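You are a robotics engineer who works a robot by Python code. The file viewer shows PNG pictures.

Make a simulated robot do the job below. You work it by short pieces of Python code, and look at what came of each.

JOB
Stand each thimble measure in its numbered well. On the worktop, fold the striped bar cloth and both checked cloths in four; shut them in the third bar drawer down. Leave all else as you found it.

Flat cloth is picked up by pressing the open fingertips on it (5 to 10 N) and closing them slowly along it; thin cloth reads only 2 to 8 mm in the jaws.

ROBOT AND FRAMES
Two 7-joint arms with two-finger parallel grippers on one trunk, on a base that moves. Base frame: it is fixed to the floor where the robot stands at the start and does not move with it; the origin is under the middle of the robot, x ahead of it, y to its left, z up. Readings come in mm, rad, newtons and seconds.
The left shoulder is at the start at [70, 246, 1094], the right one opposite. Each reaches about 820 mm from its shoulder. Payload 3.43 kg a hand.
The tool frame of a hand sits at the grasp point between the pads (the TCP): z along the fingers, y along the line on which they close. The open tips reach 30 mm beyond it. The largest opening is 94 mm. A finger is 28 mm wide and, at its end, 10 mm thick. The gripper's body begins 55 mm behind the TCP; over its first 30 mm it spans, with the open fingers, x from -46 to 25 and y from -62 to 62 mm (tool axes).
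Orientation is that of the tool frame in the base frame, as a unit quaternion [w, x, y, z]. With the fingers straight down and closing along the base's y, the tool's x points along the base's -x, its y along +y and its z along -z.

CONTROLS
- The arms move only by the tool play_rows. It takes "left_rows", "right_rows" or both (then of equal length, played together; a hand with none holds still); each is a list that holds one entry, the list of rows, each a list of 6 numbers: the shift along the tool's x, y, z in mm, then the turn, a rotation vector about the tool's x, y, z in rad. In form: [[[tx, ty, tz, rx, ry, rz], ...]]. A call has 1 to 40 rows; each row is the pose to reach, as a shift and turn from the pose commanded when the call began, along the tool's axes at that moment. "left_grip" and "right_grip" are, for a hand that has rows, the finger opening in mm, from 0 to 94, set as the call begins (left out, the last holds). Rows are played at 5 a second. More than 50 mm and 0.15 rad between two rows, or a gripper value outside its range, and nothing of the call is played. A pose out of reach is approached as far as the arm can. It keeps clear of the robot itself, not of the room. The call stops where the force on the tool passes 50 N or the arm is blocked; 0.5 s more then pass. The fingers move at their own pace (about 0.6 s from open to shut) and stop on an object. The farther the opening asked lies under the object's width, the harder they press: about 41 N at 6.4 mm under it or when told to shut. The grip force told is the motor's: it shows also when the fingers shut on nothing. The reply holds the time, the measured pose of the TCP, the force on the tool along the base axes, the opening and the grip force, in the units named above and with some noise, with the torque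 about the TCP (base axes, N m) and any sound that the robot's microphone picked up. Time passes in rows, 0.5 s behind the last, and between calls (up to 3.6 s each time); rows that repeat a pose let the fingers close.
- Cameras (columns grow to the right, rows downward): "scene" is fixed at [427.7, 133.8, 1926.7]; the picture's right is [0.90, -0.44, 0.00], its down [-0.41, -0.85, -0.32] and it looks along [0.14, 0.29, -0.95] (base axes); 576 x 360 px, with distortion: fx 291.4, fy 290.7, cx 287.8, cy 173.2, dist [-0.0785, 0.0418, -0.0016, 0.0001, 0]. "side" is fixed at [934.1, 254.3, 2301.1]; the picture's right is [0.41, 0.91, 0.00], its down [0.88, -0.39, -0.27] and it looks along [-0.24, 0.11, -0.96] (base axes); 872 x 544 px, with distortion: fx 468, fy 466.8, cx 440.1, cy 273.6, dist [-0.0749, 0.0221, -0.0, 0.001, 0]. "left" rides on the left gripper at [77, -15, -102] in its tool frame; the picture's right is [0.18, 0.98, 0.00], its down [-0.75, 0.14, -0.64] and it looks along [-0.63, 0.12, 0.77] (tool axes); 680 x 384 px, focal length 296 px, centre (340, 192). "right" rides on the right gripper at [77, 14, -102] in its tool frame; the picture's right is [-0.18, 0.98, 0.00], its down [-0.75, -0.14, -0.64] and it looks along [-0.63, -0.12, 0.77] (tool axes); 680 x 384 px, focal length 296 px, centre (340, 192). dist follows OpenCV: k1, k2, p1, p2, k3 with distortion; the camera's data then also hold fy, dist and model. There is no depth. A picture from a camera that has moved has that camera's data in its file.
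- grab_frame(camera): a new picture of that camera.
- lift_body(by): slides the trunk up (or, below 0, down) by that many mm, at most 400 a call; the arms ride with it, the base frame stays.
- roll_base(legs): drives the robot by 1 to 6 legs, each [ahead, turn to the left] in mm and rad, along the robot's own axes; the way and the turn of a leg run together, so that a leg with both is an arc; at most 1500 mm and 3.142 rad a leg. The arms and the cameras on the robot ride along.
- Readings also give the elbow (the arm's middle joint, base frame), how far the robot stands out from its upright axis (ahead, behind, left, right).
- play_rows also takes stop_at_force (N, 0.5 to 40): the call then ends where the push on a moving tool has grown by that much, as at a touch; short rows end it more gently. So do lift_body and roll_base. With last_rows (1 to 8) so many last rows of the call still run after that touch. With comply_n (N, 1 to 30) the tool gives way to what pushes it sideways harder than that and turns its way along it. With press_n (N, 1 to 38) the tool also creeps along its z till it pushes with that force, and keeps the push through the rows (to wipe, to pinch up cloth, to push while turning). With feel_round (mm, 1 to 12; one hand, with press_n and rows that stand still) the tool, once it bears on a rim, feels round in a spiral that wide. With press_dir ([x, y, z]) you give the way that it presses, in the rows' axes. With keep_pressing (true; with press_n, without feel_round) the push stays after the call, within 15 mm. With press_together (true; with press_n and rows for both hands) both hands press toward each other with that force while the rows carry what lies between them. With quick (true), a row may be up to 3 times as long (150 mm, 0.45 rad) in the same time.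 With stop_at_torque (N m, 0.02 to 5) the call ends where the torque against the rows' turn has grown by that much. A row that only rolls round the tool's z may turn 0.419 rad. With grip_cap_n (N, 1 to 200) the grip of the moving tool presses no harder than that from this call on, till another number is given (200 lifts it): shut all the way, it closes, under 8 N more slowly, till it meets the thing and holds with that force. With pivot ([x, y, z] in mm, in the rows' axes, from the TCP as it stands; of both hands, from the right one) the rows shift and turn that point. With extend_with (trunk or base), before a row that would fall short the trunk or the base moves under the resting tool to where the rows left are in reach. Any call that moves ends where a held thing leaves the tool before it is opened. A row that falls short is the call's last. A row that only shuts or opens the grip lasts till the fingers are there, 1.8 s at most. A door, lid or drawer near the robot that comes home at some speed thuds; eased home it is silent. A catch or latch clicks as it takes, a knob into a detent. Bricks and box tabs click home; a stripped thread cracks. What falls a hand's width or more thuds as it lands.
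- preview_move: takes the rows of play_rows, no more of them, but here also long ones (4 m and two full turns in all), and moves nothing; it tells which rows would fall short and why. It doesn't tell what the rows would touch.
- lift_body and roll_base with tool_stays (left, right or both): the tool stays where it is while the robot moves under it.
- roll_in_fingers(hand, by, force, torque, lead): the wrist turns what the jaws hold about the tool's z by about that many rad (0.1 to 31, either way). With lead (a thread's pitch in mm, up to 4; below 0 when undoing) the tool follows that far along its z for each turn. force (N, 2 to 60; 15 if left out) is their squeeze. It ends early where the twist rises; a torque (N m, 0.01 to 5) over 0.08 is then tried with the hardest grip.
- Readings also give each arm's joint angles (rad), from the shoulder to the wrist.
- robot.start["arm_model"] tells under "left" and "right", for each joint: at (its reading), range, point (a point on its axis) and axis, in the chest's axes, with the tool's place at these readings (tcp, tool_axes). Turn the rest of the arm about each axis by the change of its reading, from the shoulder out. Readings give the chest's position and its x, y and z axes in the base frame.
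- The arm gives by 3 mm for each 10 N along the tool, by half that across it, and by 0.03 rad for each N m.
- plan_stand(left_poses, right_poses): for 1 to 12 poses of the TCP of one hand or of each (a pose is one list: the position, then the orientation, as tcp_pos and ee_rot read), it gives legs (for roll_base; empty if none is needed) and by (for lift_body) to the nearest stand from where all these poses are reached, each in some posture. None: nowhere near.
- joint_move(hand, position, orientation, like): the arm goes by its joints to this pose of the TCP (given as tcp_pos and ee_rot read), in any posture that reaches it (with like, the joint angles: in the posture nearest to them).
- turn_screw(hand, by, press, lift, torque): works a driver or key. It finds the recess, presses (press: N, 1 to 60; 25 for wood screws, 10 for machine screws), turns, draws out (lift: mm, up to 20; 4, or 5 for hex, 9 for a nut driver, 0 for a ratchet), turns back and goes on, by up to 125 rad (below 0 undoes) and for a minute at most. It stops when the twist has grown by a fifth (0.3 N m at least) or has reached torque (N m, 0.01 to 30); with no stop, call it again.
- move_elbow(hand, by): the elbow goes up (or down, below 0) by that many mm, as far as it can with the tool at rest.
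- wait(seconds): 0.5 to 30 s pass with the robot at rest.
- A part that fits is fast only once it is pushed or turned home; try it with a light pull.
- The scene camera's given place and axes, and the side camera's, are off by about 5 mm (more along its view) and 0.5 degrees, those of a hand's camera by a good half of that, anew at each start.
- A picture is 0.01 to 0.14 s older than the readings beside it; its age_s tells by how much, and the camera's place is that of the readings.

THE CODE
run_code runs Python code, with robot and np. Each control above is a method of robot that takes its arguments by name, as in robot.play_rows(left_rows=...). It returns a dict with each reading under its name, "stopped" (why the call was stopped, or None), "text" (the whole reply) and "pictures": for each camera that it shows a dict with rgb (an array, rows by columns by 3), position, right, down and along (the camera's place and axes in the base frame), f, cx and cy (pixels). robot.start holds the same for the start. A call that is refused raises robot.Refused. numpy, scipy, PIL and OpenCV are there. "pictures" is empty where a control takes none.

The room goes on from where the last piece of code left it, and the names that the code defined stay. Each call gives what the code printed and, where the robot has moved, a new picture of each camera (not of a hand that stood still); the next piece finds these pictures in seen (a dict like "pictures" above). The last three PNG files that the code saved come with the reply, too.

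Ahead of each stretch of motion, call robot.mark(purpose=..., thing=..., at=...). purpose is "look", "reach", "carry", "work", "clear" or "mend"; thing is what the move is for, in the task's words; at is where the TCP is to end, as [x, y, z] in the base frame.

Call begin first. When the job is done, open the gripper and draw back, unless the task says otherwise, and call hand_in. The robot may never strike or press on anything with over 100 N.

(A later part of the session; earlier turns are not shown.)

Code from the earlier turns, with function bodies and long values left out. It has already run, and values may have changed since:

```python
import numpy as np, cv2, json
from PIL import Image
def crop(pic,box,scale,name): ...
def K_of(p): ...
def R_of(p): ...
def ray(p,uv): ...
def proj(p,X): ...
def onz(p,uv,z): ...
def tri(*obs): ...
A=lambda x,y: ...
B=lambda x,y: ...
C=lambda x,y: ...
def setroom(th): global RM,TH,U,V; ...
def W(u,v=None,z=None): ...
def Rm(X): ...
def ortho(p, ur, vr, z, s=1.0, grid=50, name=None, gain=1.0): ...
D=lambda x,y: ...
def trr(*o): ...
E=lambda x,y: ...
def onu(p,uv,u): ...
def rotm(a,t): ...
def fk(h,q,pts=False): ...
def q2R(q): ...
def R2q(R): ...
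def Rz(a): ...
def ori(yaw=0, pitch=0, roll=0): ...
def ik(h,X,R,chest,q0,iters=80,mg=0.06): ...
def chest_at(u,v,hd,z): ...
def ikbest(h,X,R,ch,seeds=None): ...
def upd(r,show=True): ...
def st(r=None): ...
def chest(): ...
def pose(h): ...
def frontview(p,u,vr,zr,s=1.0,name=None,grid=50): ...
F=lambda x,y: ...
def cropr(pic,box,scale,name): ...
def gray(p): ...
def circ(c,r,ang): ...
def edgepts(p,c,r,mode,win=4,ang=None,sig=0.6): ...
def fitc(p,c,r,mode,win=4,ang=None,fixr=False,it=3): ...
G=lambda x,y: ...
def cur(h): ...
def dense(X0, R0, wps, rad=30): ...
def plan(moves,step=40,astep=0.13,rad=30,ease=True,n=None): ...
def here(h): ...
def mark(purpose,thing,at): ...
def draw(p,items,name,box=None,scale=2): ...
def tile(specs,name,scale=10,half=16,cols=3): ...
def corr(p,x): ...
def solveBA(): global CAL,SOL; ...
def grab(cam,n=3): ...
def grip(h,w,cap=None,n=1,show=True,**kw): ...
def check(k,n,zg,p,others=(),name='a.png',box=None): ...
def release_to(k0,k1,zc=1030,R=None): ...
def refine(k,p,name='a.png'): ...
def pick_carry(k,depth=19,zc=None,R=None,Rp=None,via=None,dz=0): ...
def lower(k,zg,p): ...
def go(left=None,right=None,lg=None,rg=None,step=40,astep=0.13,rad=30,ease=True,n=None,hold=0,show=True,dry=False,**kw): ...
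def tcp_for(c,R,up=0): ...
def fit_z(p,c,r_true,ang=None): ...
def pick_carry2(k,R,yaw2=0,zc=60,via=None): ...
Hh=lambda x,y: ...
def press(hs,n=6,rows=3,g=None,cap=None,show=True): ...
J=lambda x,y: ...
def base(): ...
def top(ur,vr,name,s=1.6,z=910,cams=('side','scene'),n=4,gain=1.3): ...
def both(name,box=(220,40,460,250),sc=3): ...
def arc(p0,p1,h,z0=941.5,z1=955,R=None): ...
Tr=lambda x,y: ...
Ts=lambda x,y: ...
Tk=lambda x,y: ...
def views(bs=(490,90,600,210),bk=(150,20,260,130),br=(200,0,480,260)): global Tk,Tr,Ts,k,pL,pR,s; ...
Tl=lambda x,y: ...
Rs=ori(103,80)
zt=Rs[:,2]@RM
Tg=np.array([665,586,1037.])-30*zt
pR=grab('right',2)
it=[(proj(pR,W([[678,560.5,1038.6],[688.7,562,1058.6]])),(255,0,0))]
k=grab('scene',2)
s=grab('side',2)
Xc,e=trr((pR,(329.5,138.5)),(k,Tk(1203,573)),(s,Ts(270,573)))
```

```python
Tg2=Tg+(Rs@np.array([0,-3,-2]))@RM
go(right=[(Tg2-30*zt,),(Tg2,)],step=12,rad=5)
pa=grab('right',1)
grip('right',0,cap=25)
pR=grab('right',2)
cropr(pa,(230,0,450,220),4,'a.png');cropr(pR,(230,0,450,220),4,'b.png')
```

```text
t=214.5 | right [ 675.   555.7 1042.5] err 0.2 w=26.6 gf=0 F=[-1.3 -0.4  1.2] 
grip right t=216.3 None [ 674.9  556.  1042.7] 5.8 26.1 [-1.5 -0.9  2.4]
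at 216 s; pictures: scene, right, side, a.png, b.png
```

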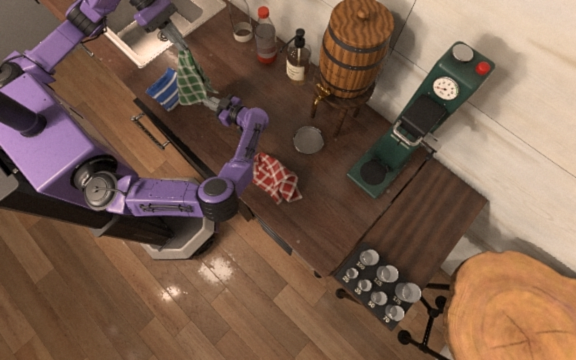

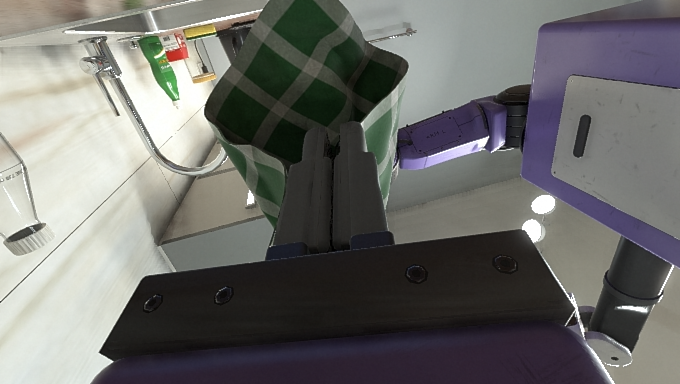

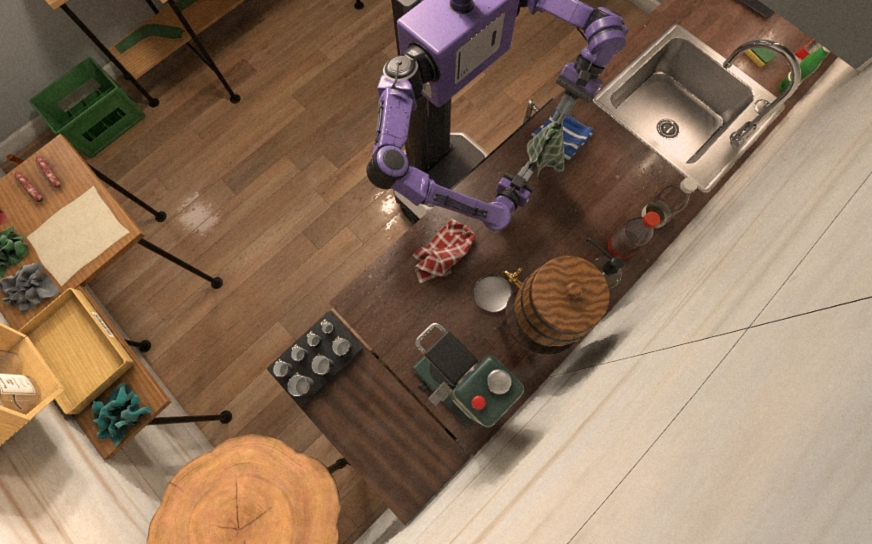

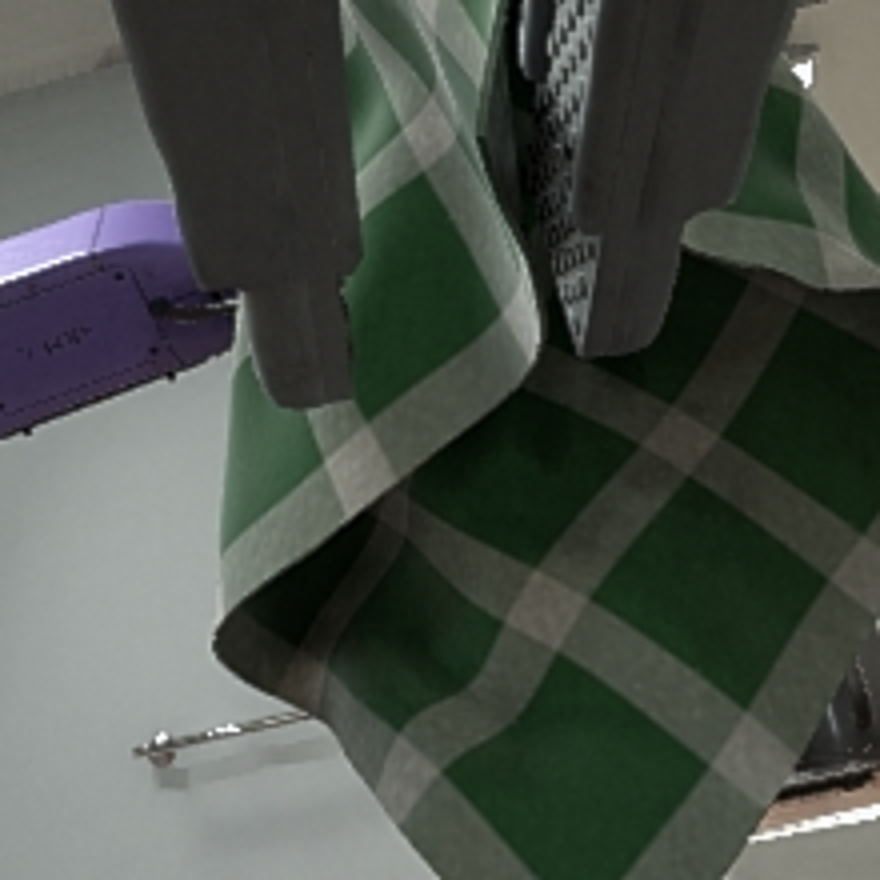

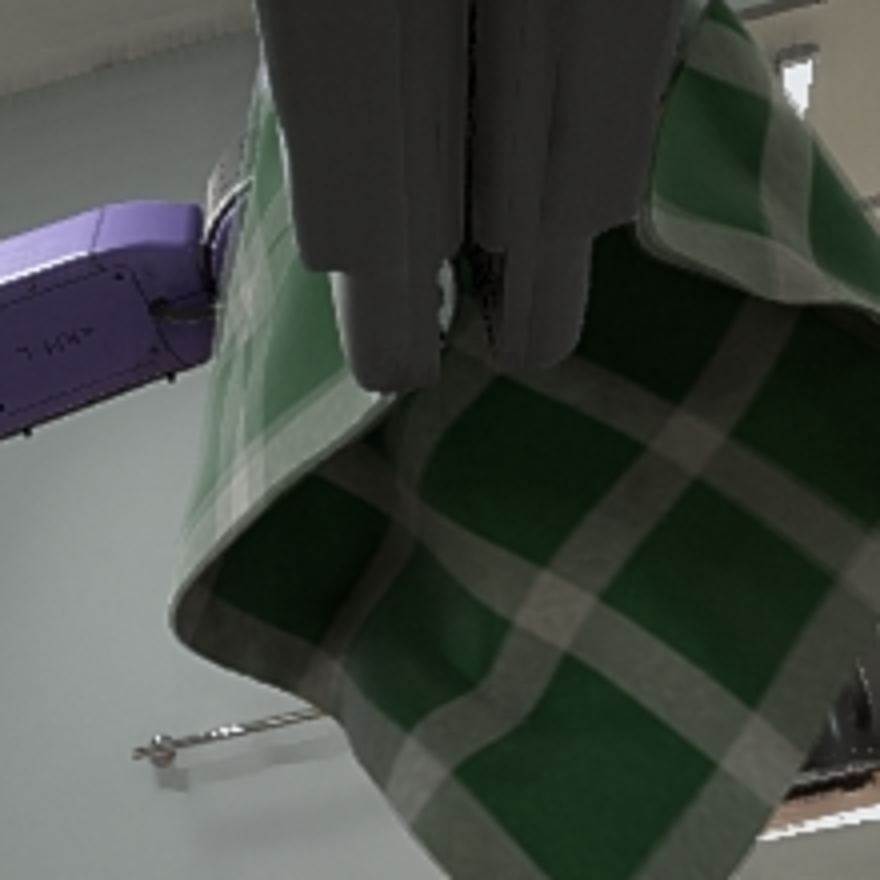

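```python
def tcpE(E,R,off): return np.array(E,float)-(R@np.array(off,float))@RM
offL=[14,0,30];offR=[0,0,0]
RL2=ori(-180,-35);RR2=ori(90,10)
print('now',here('left')+(cur('left')[1]@offL)@RM,here('right'))
wl=[(tcpE((700,650,1260),ori(-225,-35),offL),ori(-225,-35)),(tcpE((760,690,1215),RL2,offL),RL2)]
wr=[((700,505,1115),ori(96,45)),((760,488,1215),RR2)]
go(left=wl,right=wr,dry=True)
rows,ab=plan({'left':wl,'right':wr},25,0.1,40)
print([round(np.linalg.norm(a[0]+a[1]@offL-b[0])) for a,b in zip(ab['left'],ab['right'])])
```

```text
now [ 683.99  591.6  1278.46] [ 675.01  555.97 1042.56]
every row is in reach
[234, 225, 218, 212, 208, 204, 200, 197, 194, 192, 189, 188, 190, 193, 199, 202]
at 220 s; pictures: scene, side
```

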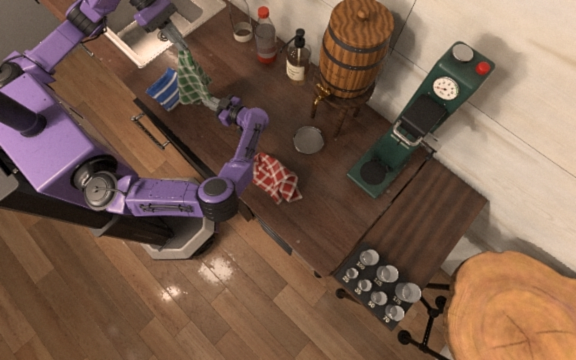

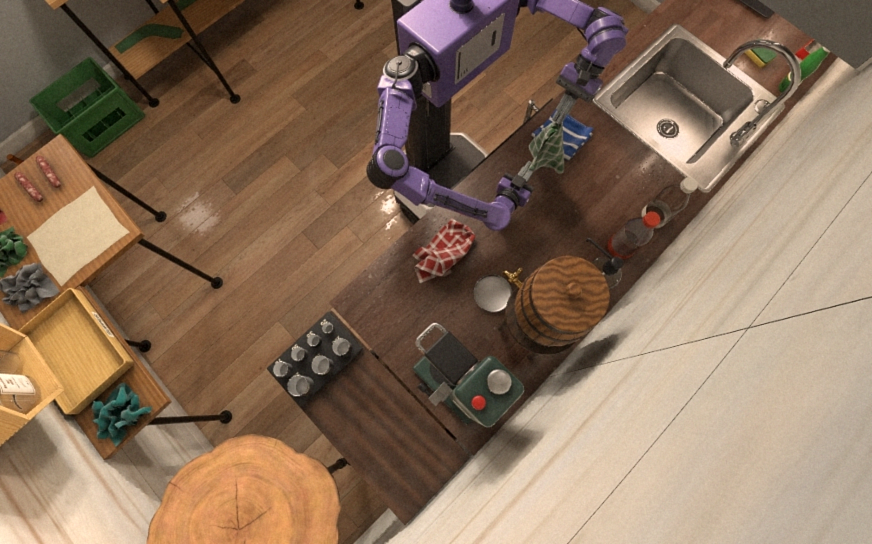

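```python
wl=[(tcpE((710,650,1260),ori(-225,-35),offL),ori(-225,-35)),(tcpE((790,700,1215),RL2,offL),RL2)]
wr=[((710,495,1112),ori(96,45)),((790,480,1215),RR2)]
go(left=wl,right=wr,dry=True)
mark('work','green checked cloth',(790,480,1215))
go(left=wl,right=wr,step=22,astep=0.09,rad=40)
views(bs=(470,110,620,260),bk=(150,20,290,140),br=(200,0,480,260))
```

```text
every row is in reach
t=227.8 | left [ 761.7  700.4 1229.9] err 1.7 w=1.6 gf=25 F=[ 0.2 -1.2 -1.8] | right [ 790.1  480.2 1215.1] err 0.3 w=5.8 gf=27 F=[-0.5  0.1 -0.7]
at 228 s; pictures: scene, right, left, side, a.png, c.png
```

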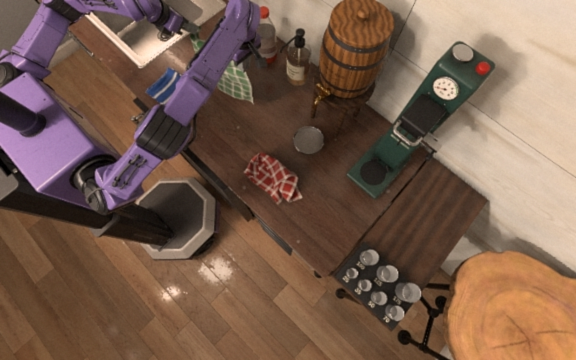

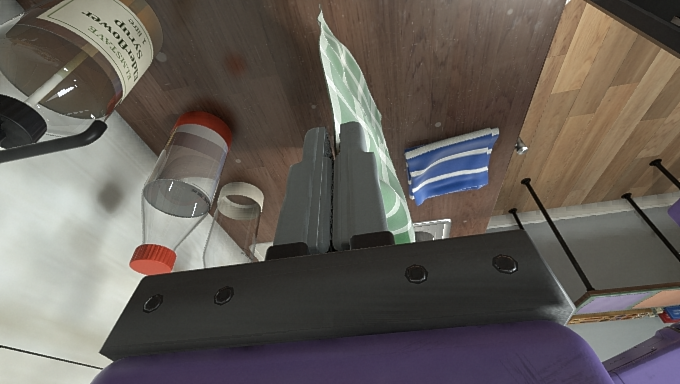

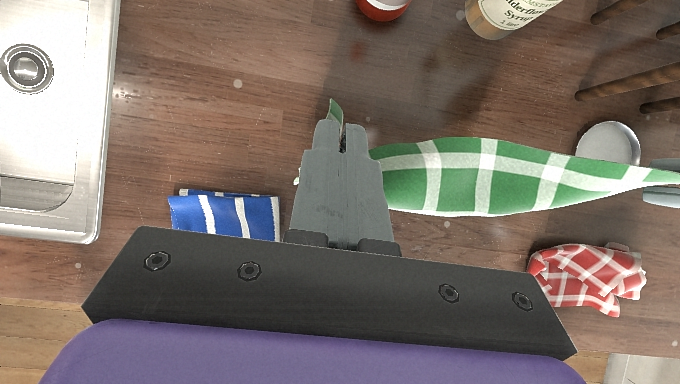

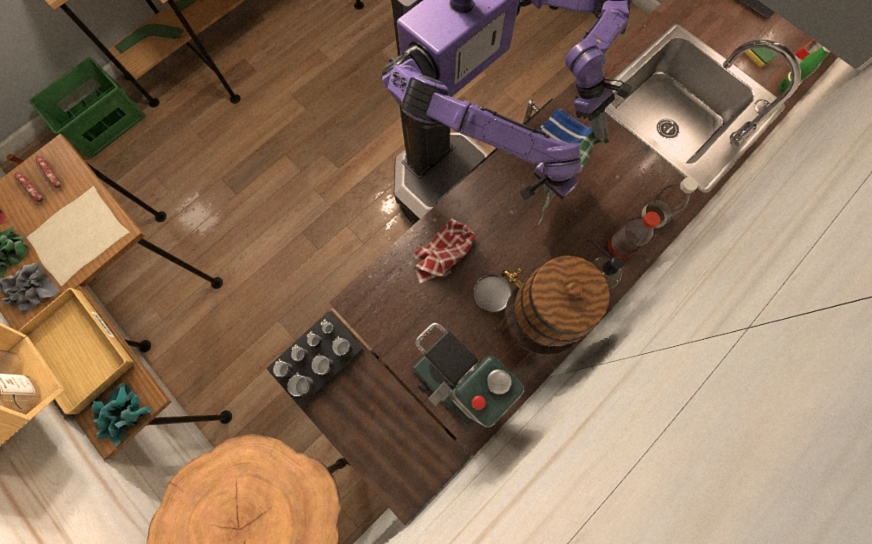

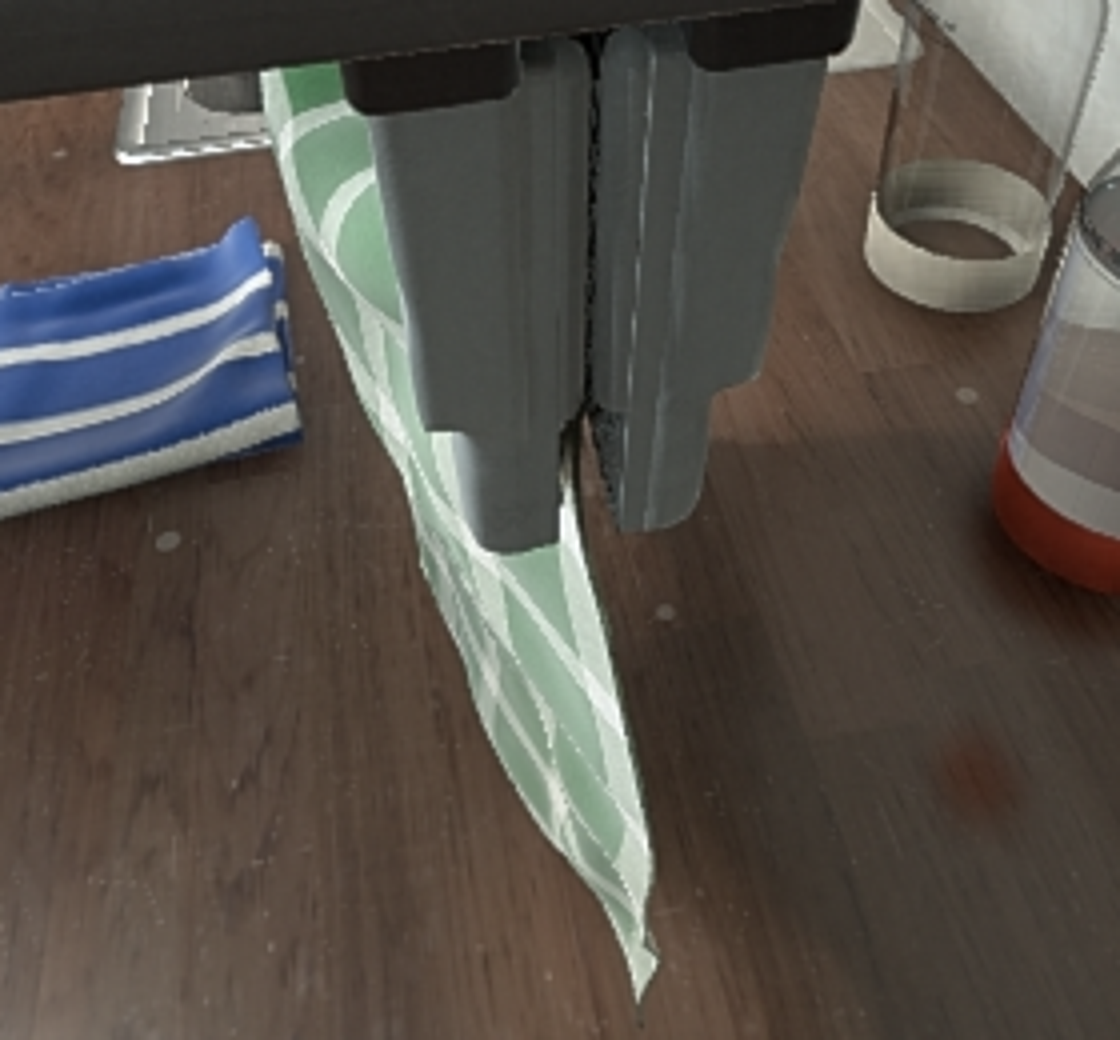

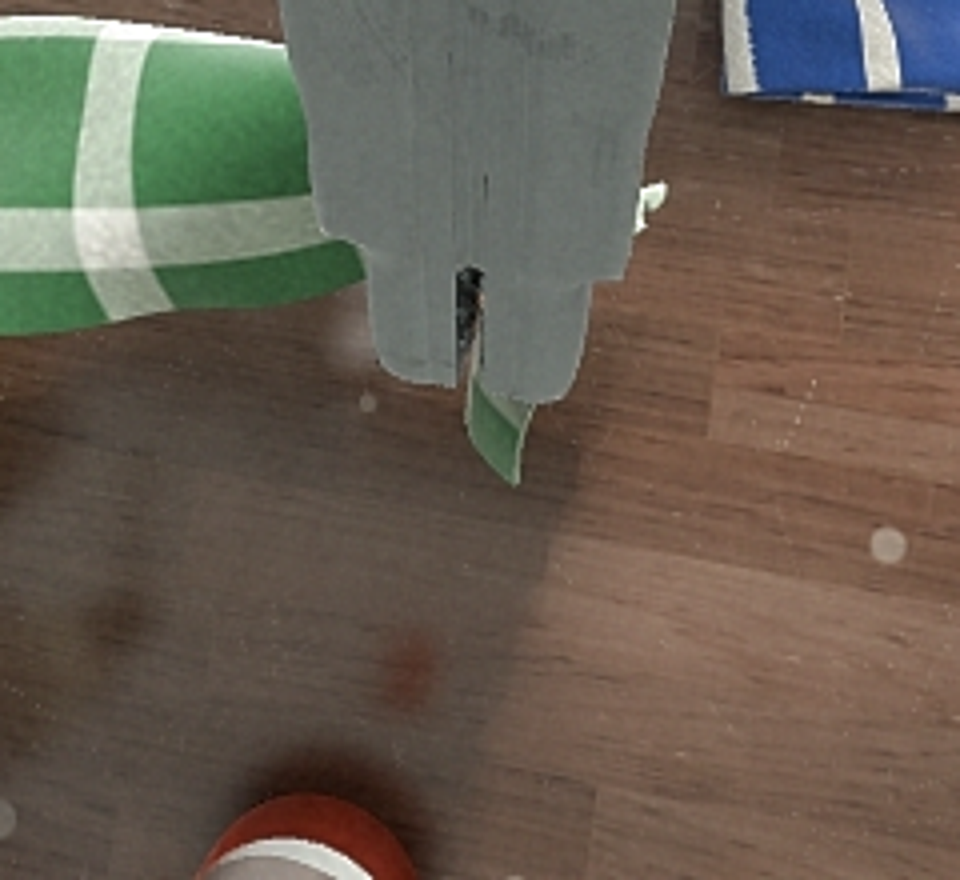

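```python
def two(pts,vl,vr,RL,RR,dul=0):
    return [(tcpE((u+dul,vl,z),RL,offL),RL) for u,z in pts],[(tcpE((u,vr,z),RR,offR),RR) for u,z in pts]
pts=[(835,1175),(800,1135),(700,1060),(645,1040)]
wl,wr=two(pts,700,478,RL2,RR2,dul=10)
go(left=wl,right=wr,dry=True)
go(left=wl,right=wr,step=18,rad=25)
pR=grab('right');pL=grab('left')
Image.fromarray(np.hstack([ortho(q,(560,860),(420,760),910,2.2,20) for q in (pL,pR)])).save('a.png')
P=top((560,860),(420,760),'b.png',2.2,z=910,n=3)
```

```text
every row is in reach
t=235.9 | left [ 626.4  700.6 1054.2] err 2.4 w=1.6 gf=25 F=[-0.1 -0.8 -1.2] | right [ 644.7  478.1 1040.1] err 0.3 w=5.4 gf=27 F=[ 0.9  0.3 -0.1]
at 237 s; pictures: scene, right, left, side, a.png, b.png
```

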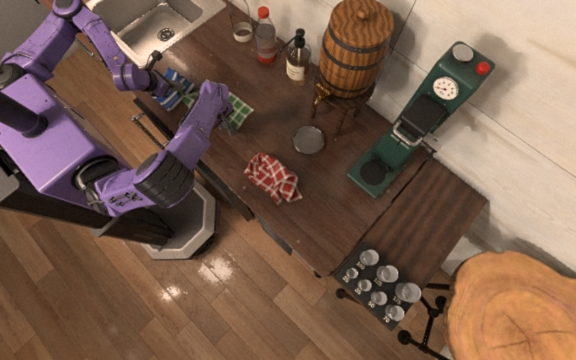

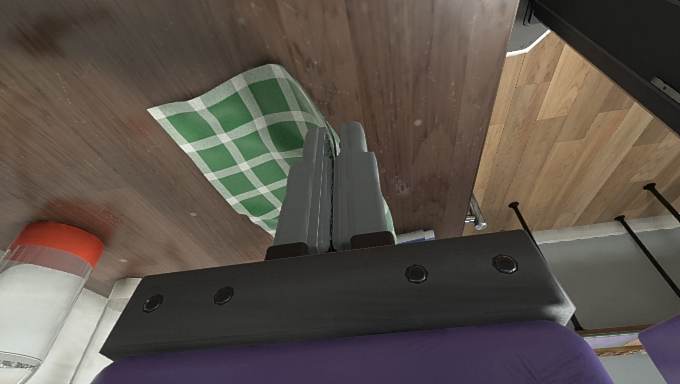

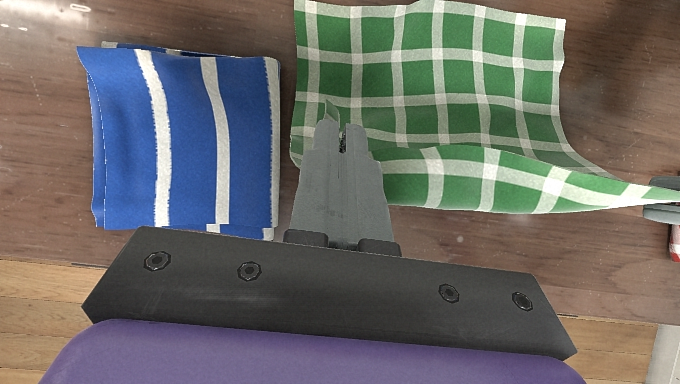

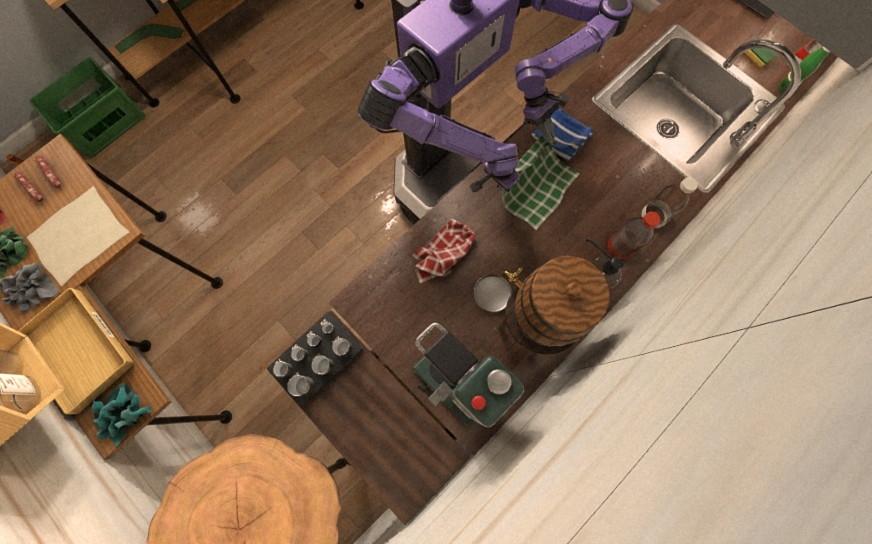

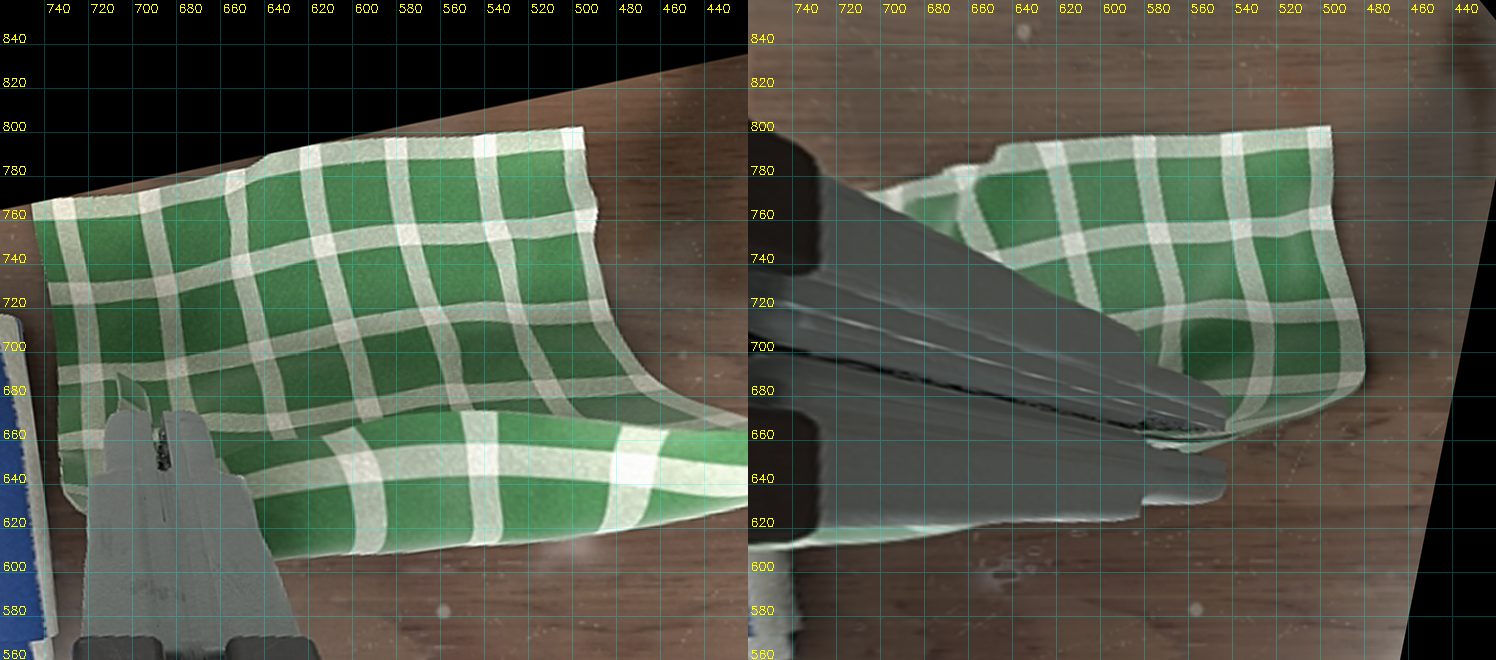

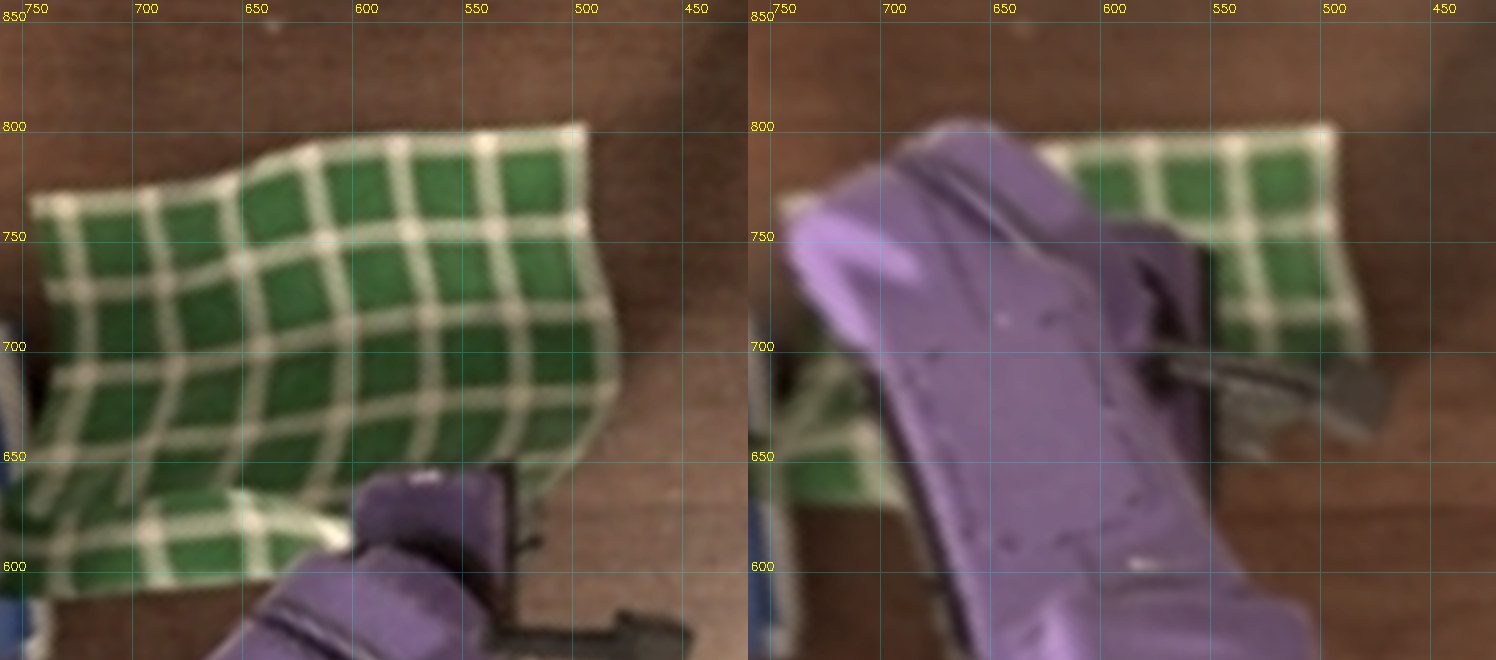

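```python
RL3=ori(-174,-18);RR3=ori(96,4)
wl=[(tcpE((665,702,1028),RL2,offL),RL2),(tcpE((755,708,945),RL3,offL),RL3),(tcpE((772,709,927),RL3,offL),RL3)]
wr=[((685,483,1030),RR2),((760,492,966),RR3),((773,494,953),RR3)]
go(left=wl,right=wr,dry=True)
go(left=wl,right=wr,step=16,rad=20)
pR=grab('right');pL=grab('left')
cropr(pL,(120,0,680,300),2.6,'a.png')
P=top((600,860),(440,780),'b.png',2.2,z=912,n=3)
```

```text
every row is in reach
t=243.7 | left [749.4 706.5 949.2] err 2.0 w=1.6 gf=26 F=[-0.3 -0.6  0.2] | right [772.7 493.6 953.2] err 0.6 w=5.4 gf=26 F=[-0.1 -0.2  0. ]
at 245 s; pictures: scene, right, left, side, a.png, b.png
```

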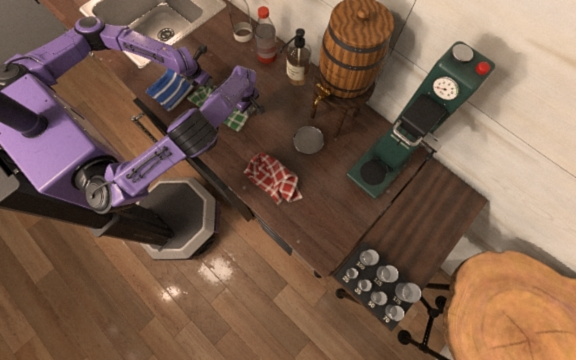

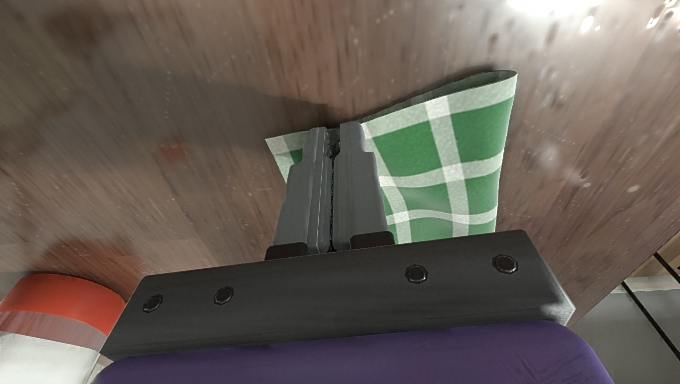

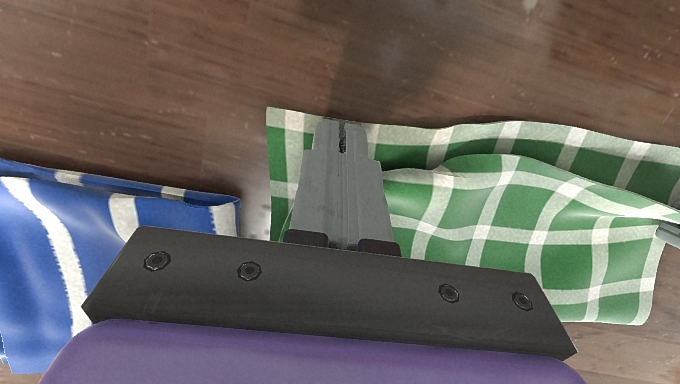

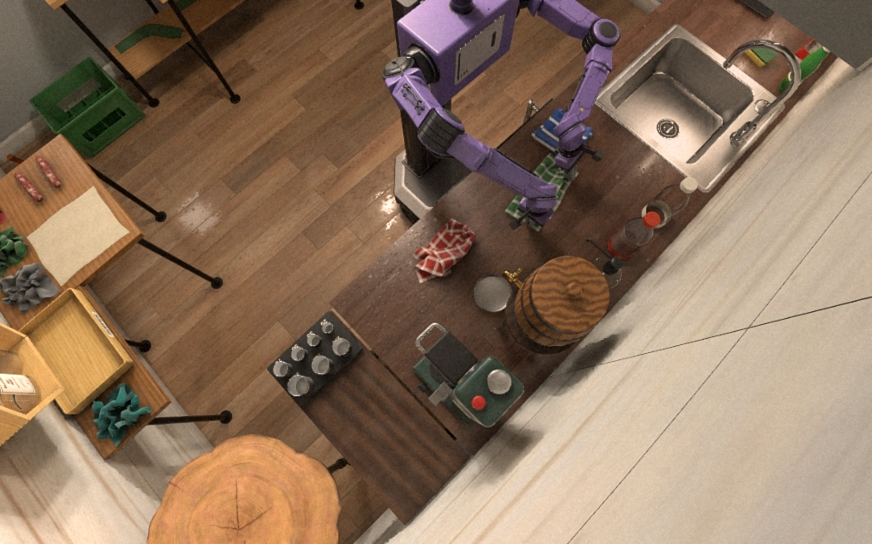

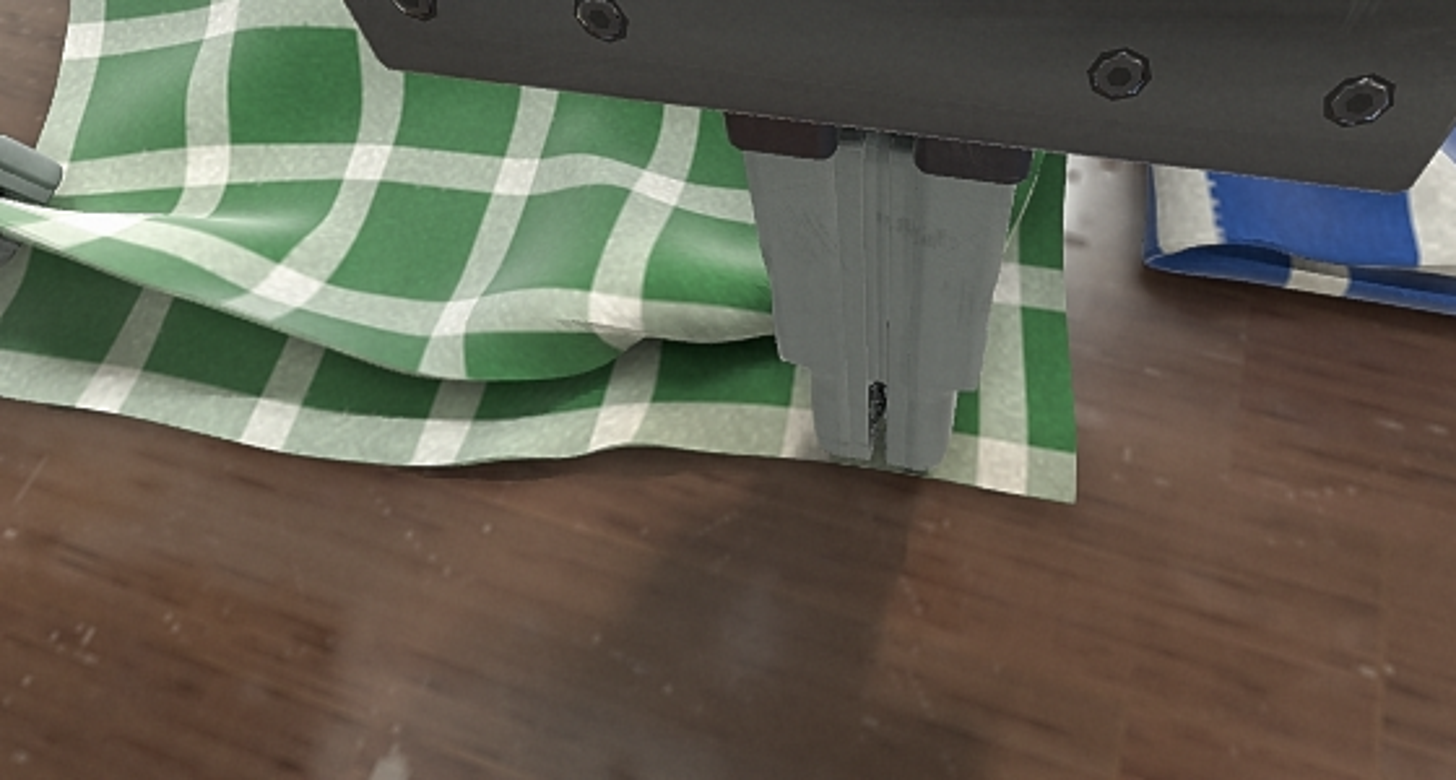

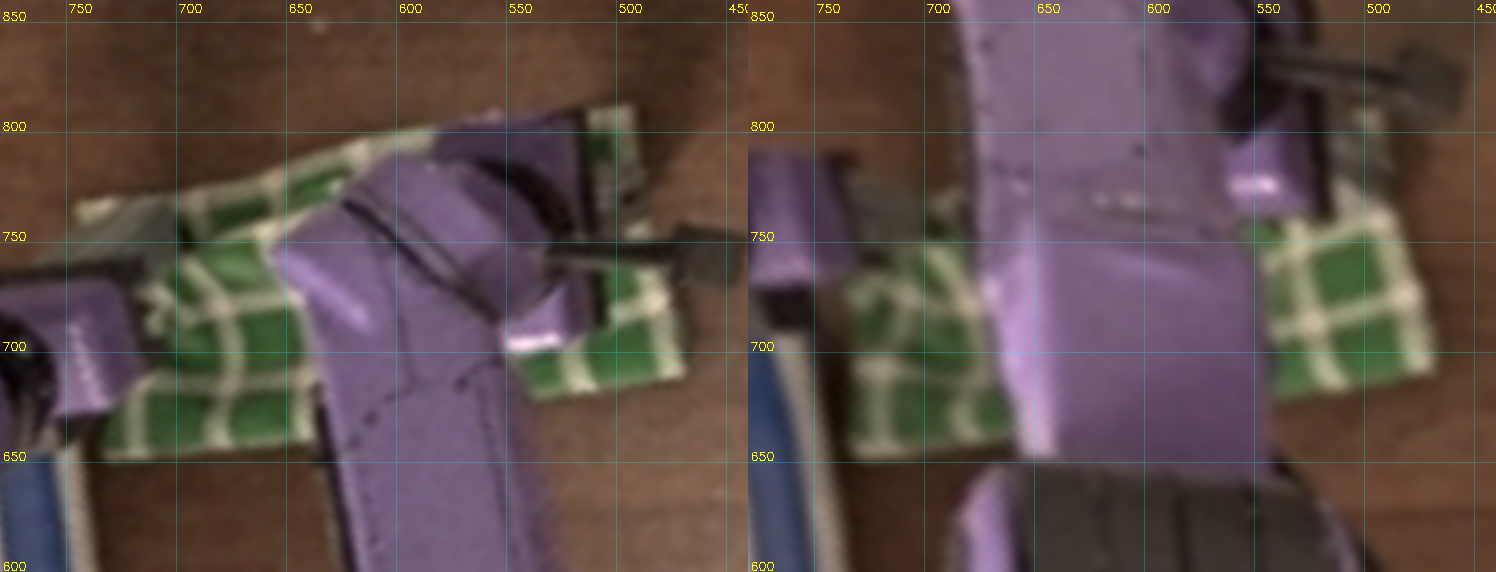

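```python
mark('clear','green checked cloth',(785,494,953))
go(left=[(here('left'),)],right=[(here('right')+[10,1,0],)],lg=40,rg=56,hold=1)
pa=grab('left',1)
Xl=here('left');Xr=here('right')
wl=[(Xl+[8,0,30],),((770,740,1070),ori(-140,-5))]
wr=[(Xr+[10,0,30],),((750,470,1040),ori(40,0))]
go(left=wl,right=wr,rad=20,step=30)
pR=grab('right');pL=grab('left')
cropr(pa,(120,0,680,300),2.0,'c.png')
Image.fromarray(np.hstack([ortho(q,(600,860),(440,780),912,2.2,20) for q in (pL,pR)])).save('a.png')
P=top((600,860),(440,780),'b.png',2.2,z=912,n=3)
```

```text
t=245.3 | left [749.9 706.8 948.7] err 2.5 w=40.6 gf=0 F=[-0.1 -0.7 -0.3] | right [782.5 495.3 952.7] err 0.6 w=56.0 gf=0 F=[ 0.4 -0.   0.4] 
t=247.8 | left [ 769.7  739.4 1067.8] err 2.3 w=40.6 gf=0 F=[-0.6 -0.5 -1.1] | right [ 749.8  469.6 1039.7] err 0.5 w=56.0 gf=0 F=[ 0.3  1.  -0.1]
at 248 s; pictures: scene, right, left, side, c.png, a.png, b.png
```

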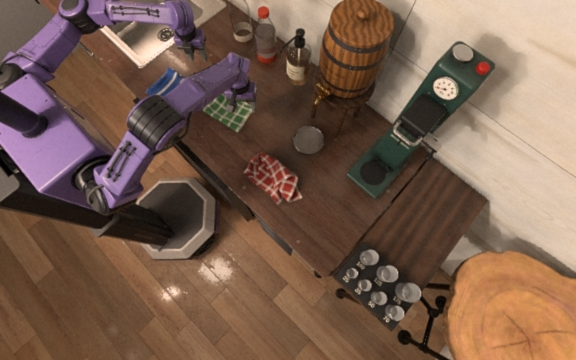

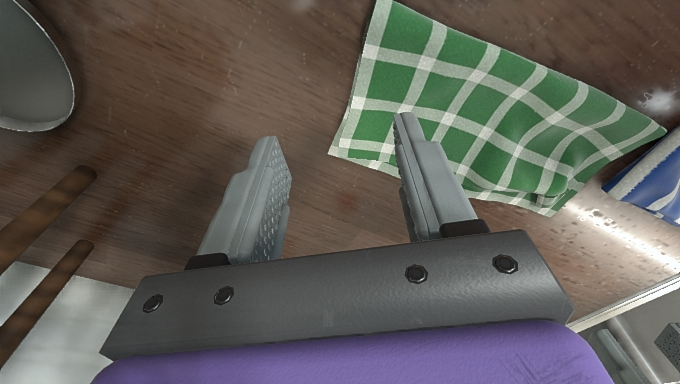

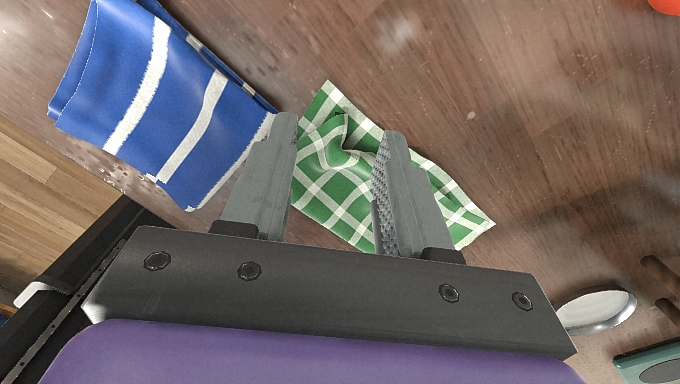

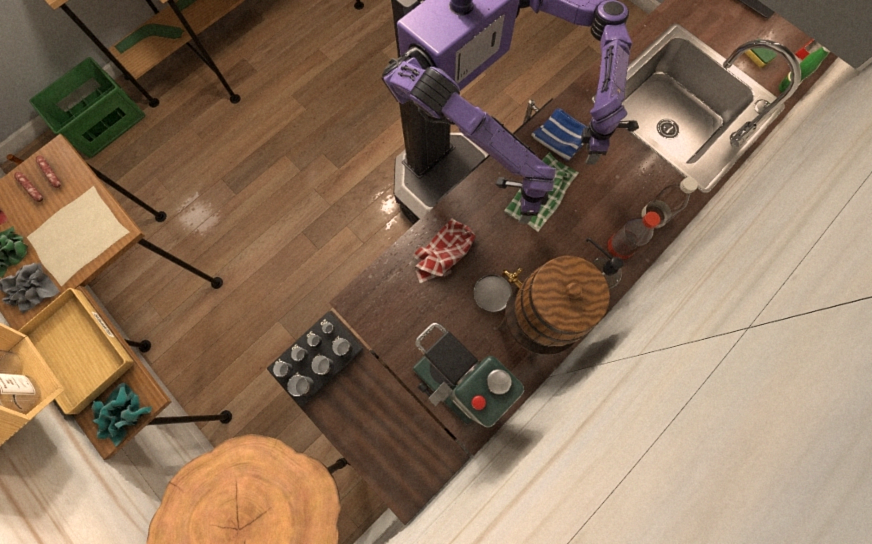

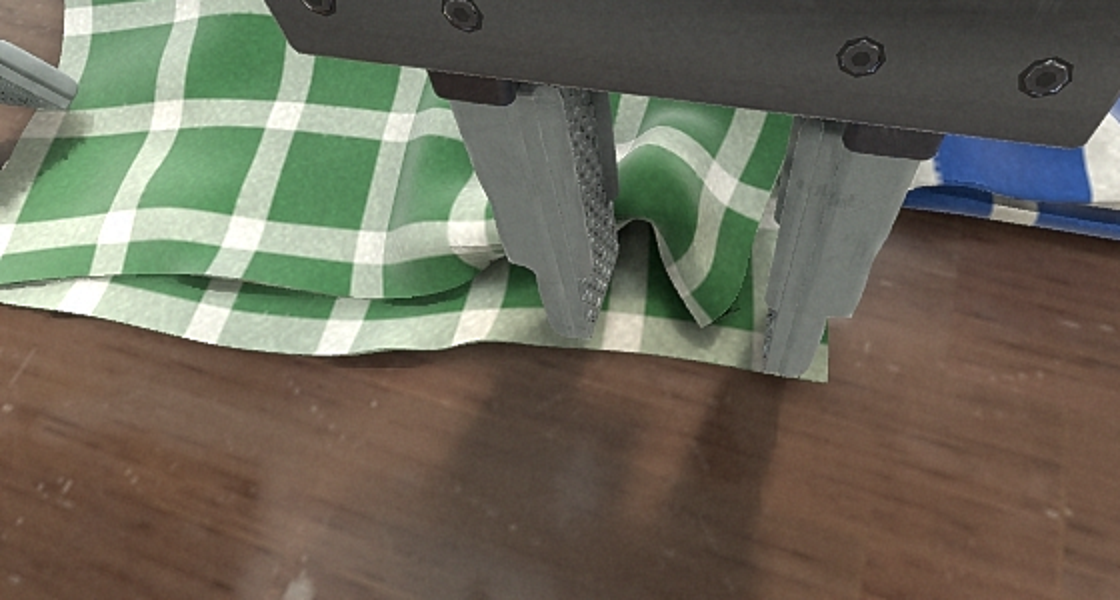

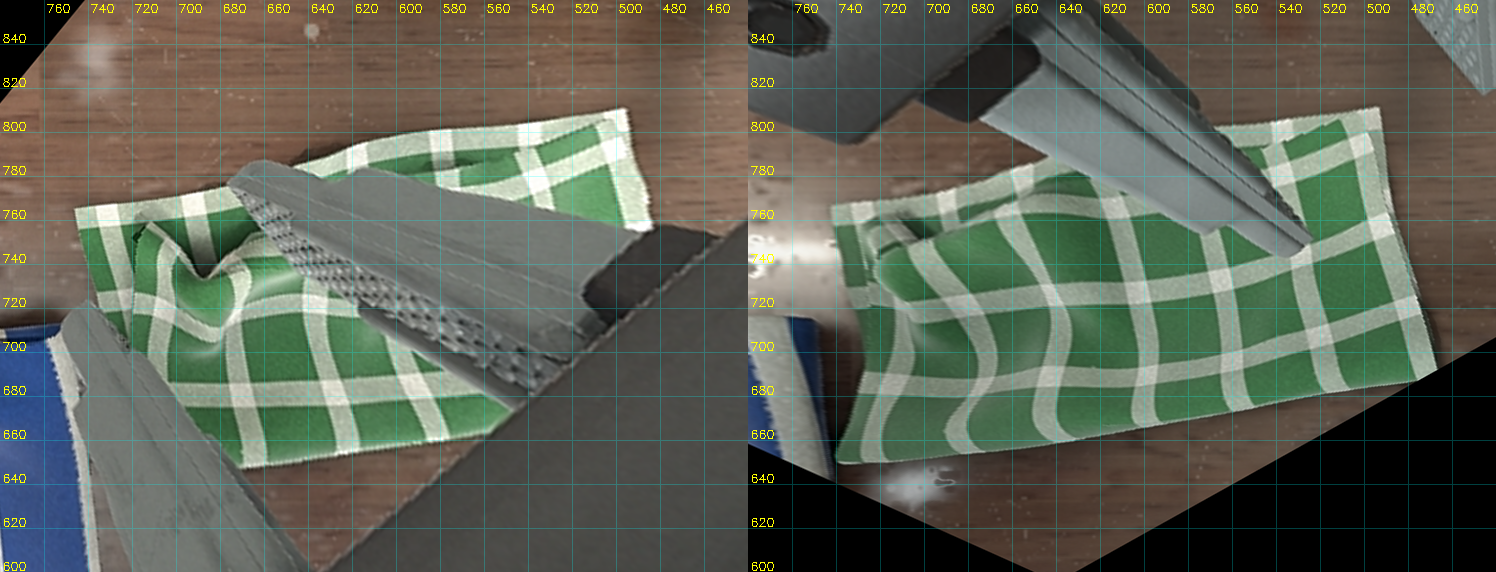

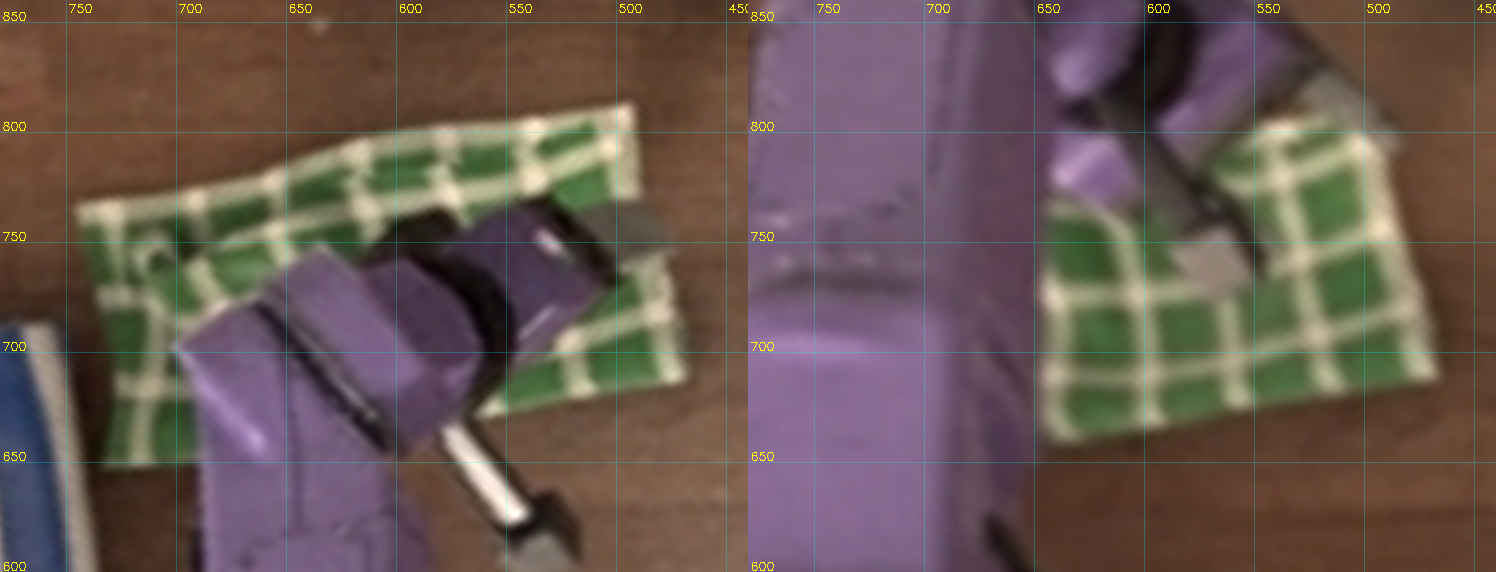

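```python
Rq=ori(11)
mark('reach','green checked cloth',(744.7,505,943))
go(right=[((745,503,1000),Rq),((744.7,505,948),)],rg=34,step=25,rad=15)
press(['right'],8,3)
r=press(['right'],8,4,g=0,cap=25)
pR=grab('right');pL=grab('left')
Image.fromarray(np.hstack([ortho(q,(600,860),(440,780),912,2.2,20) for q in (pL,pR)])).save('a.png')
P=top((600,860),(440,780),'b.png',2.2,z=912,n=3)
```

```text
t=249.8 | right [743.6 504.9 948.1] err 1.1 w=34.2 gf=0 F=[0.4 0.7 0.6] 
press right t=250.8 None [743.7 504.9 943. ] w 34.2 gf 0.2 F [0.5 0.5 5.9]
press right t=253.0 None [744.1 505.2 943.2] w 2.2 gf 22.6 F [-0.5  0.4  7.1]
at 253 s; pictures: scene, right, side, a.png, b.png
```

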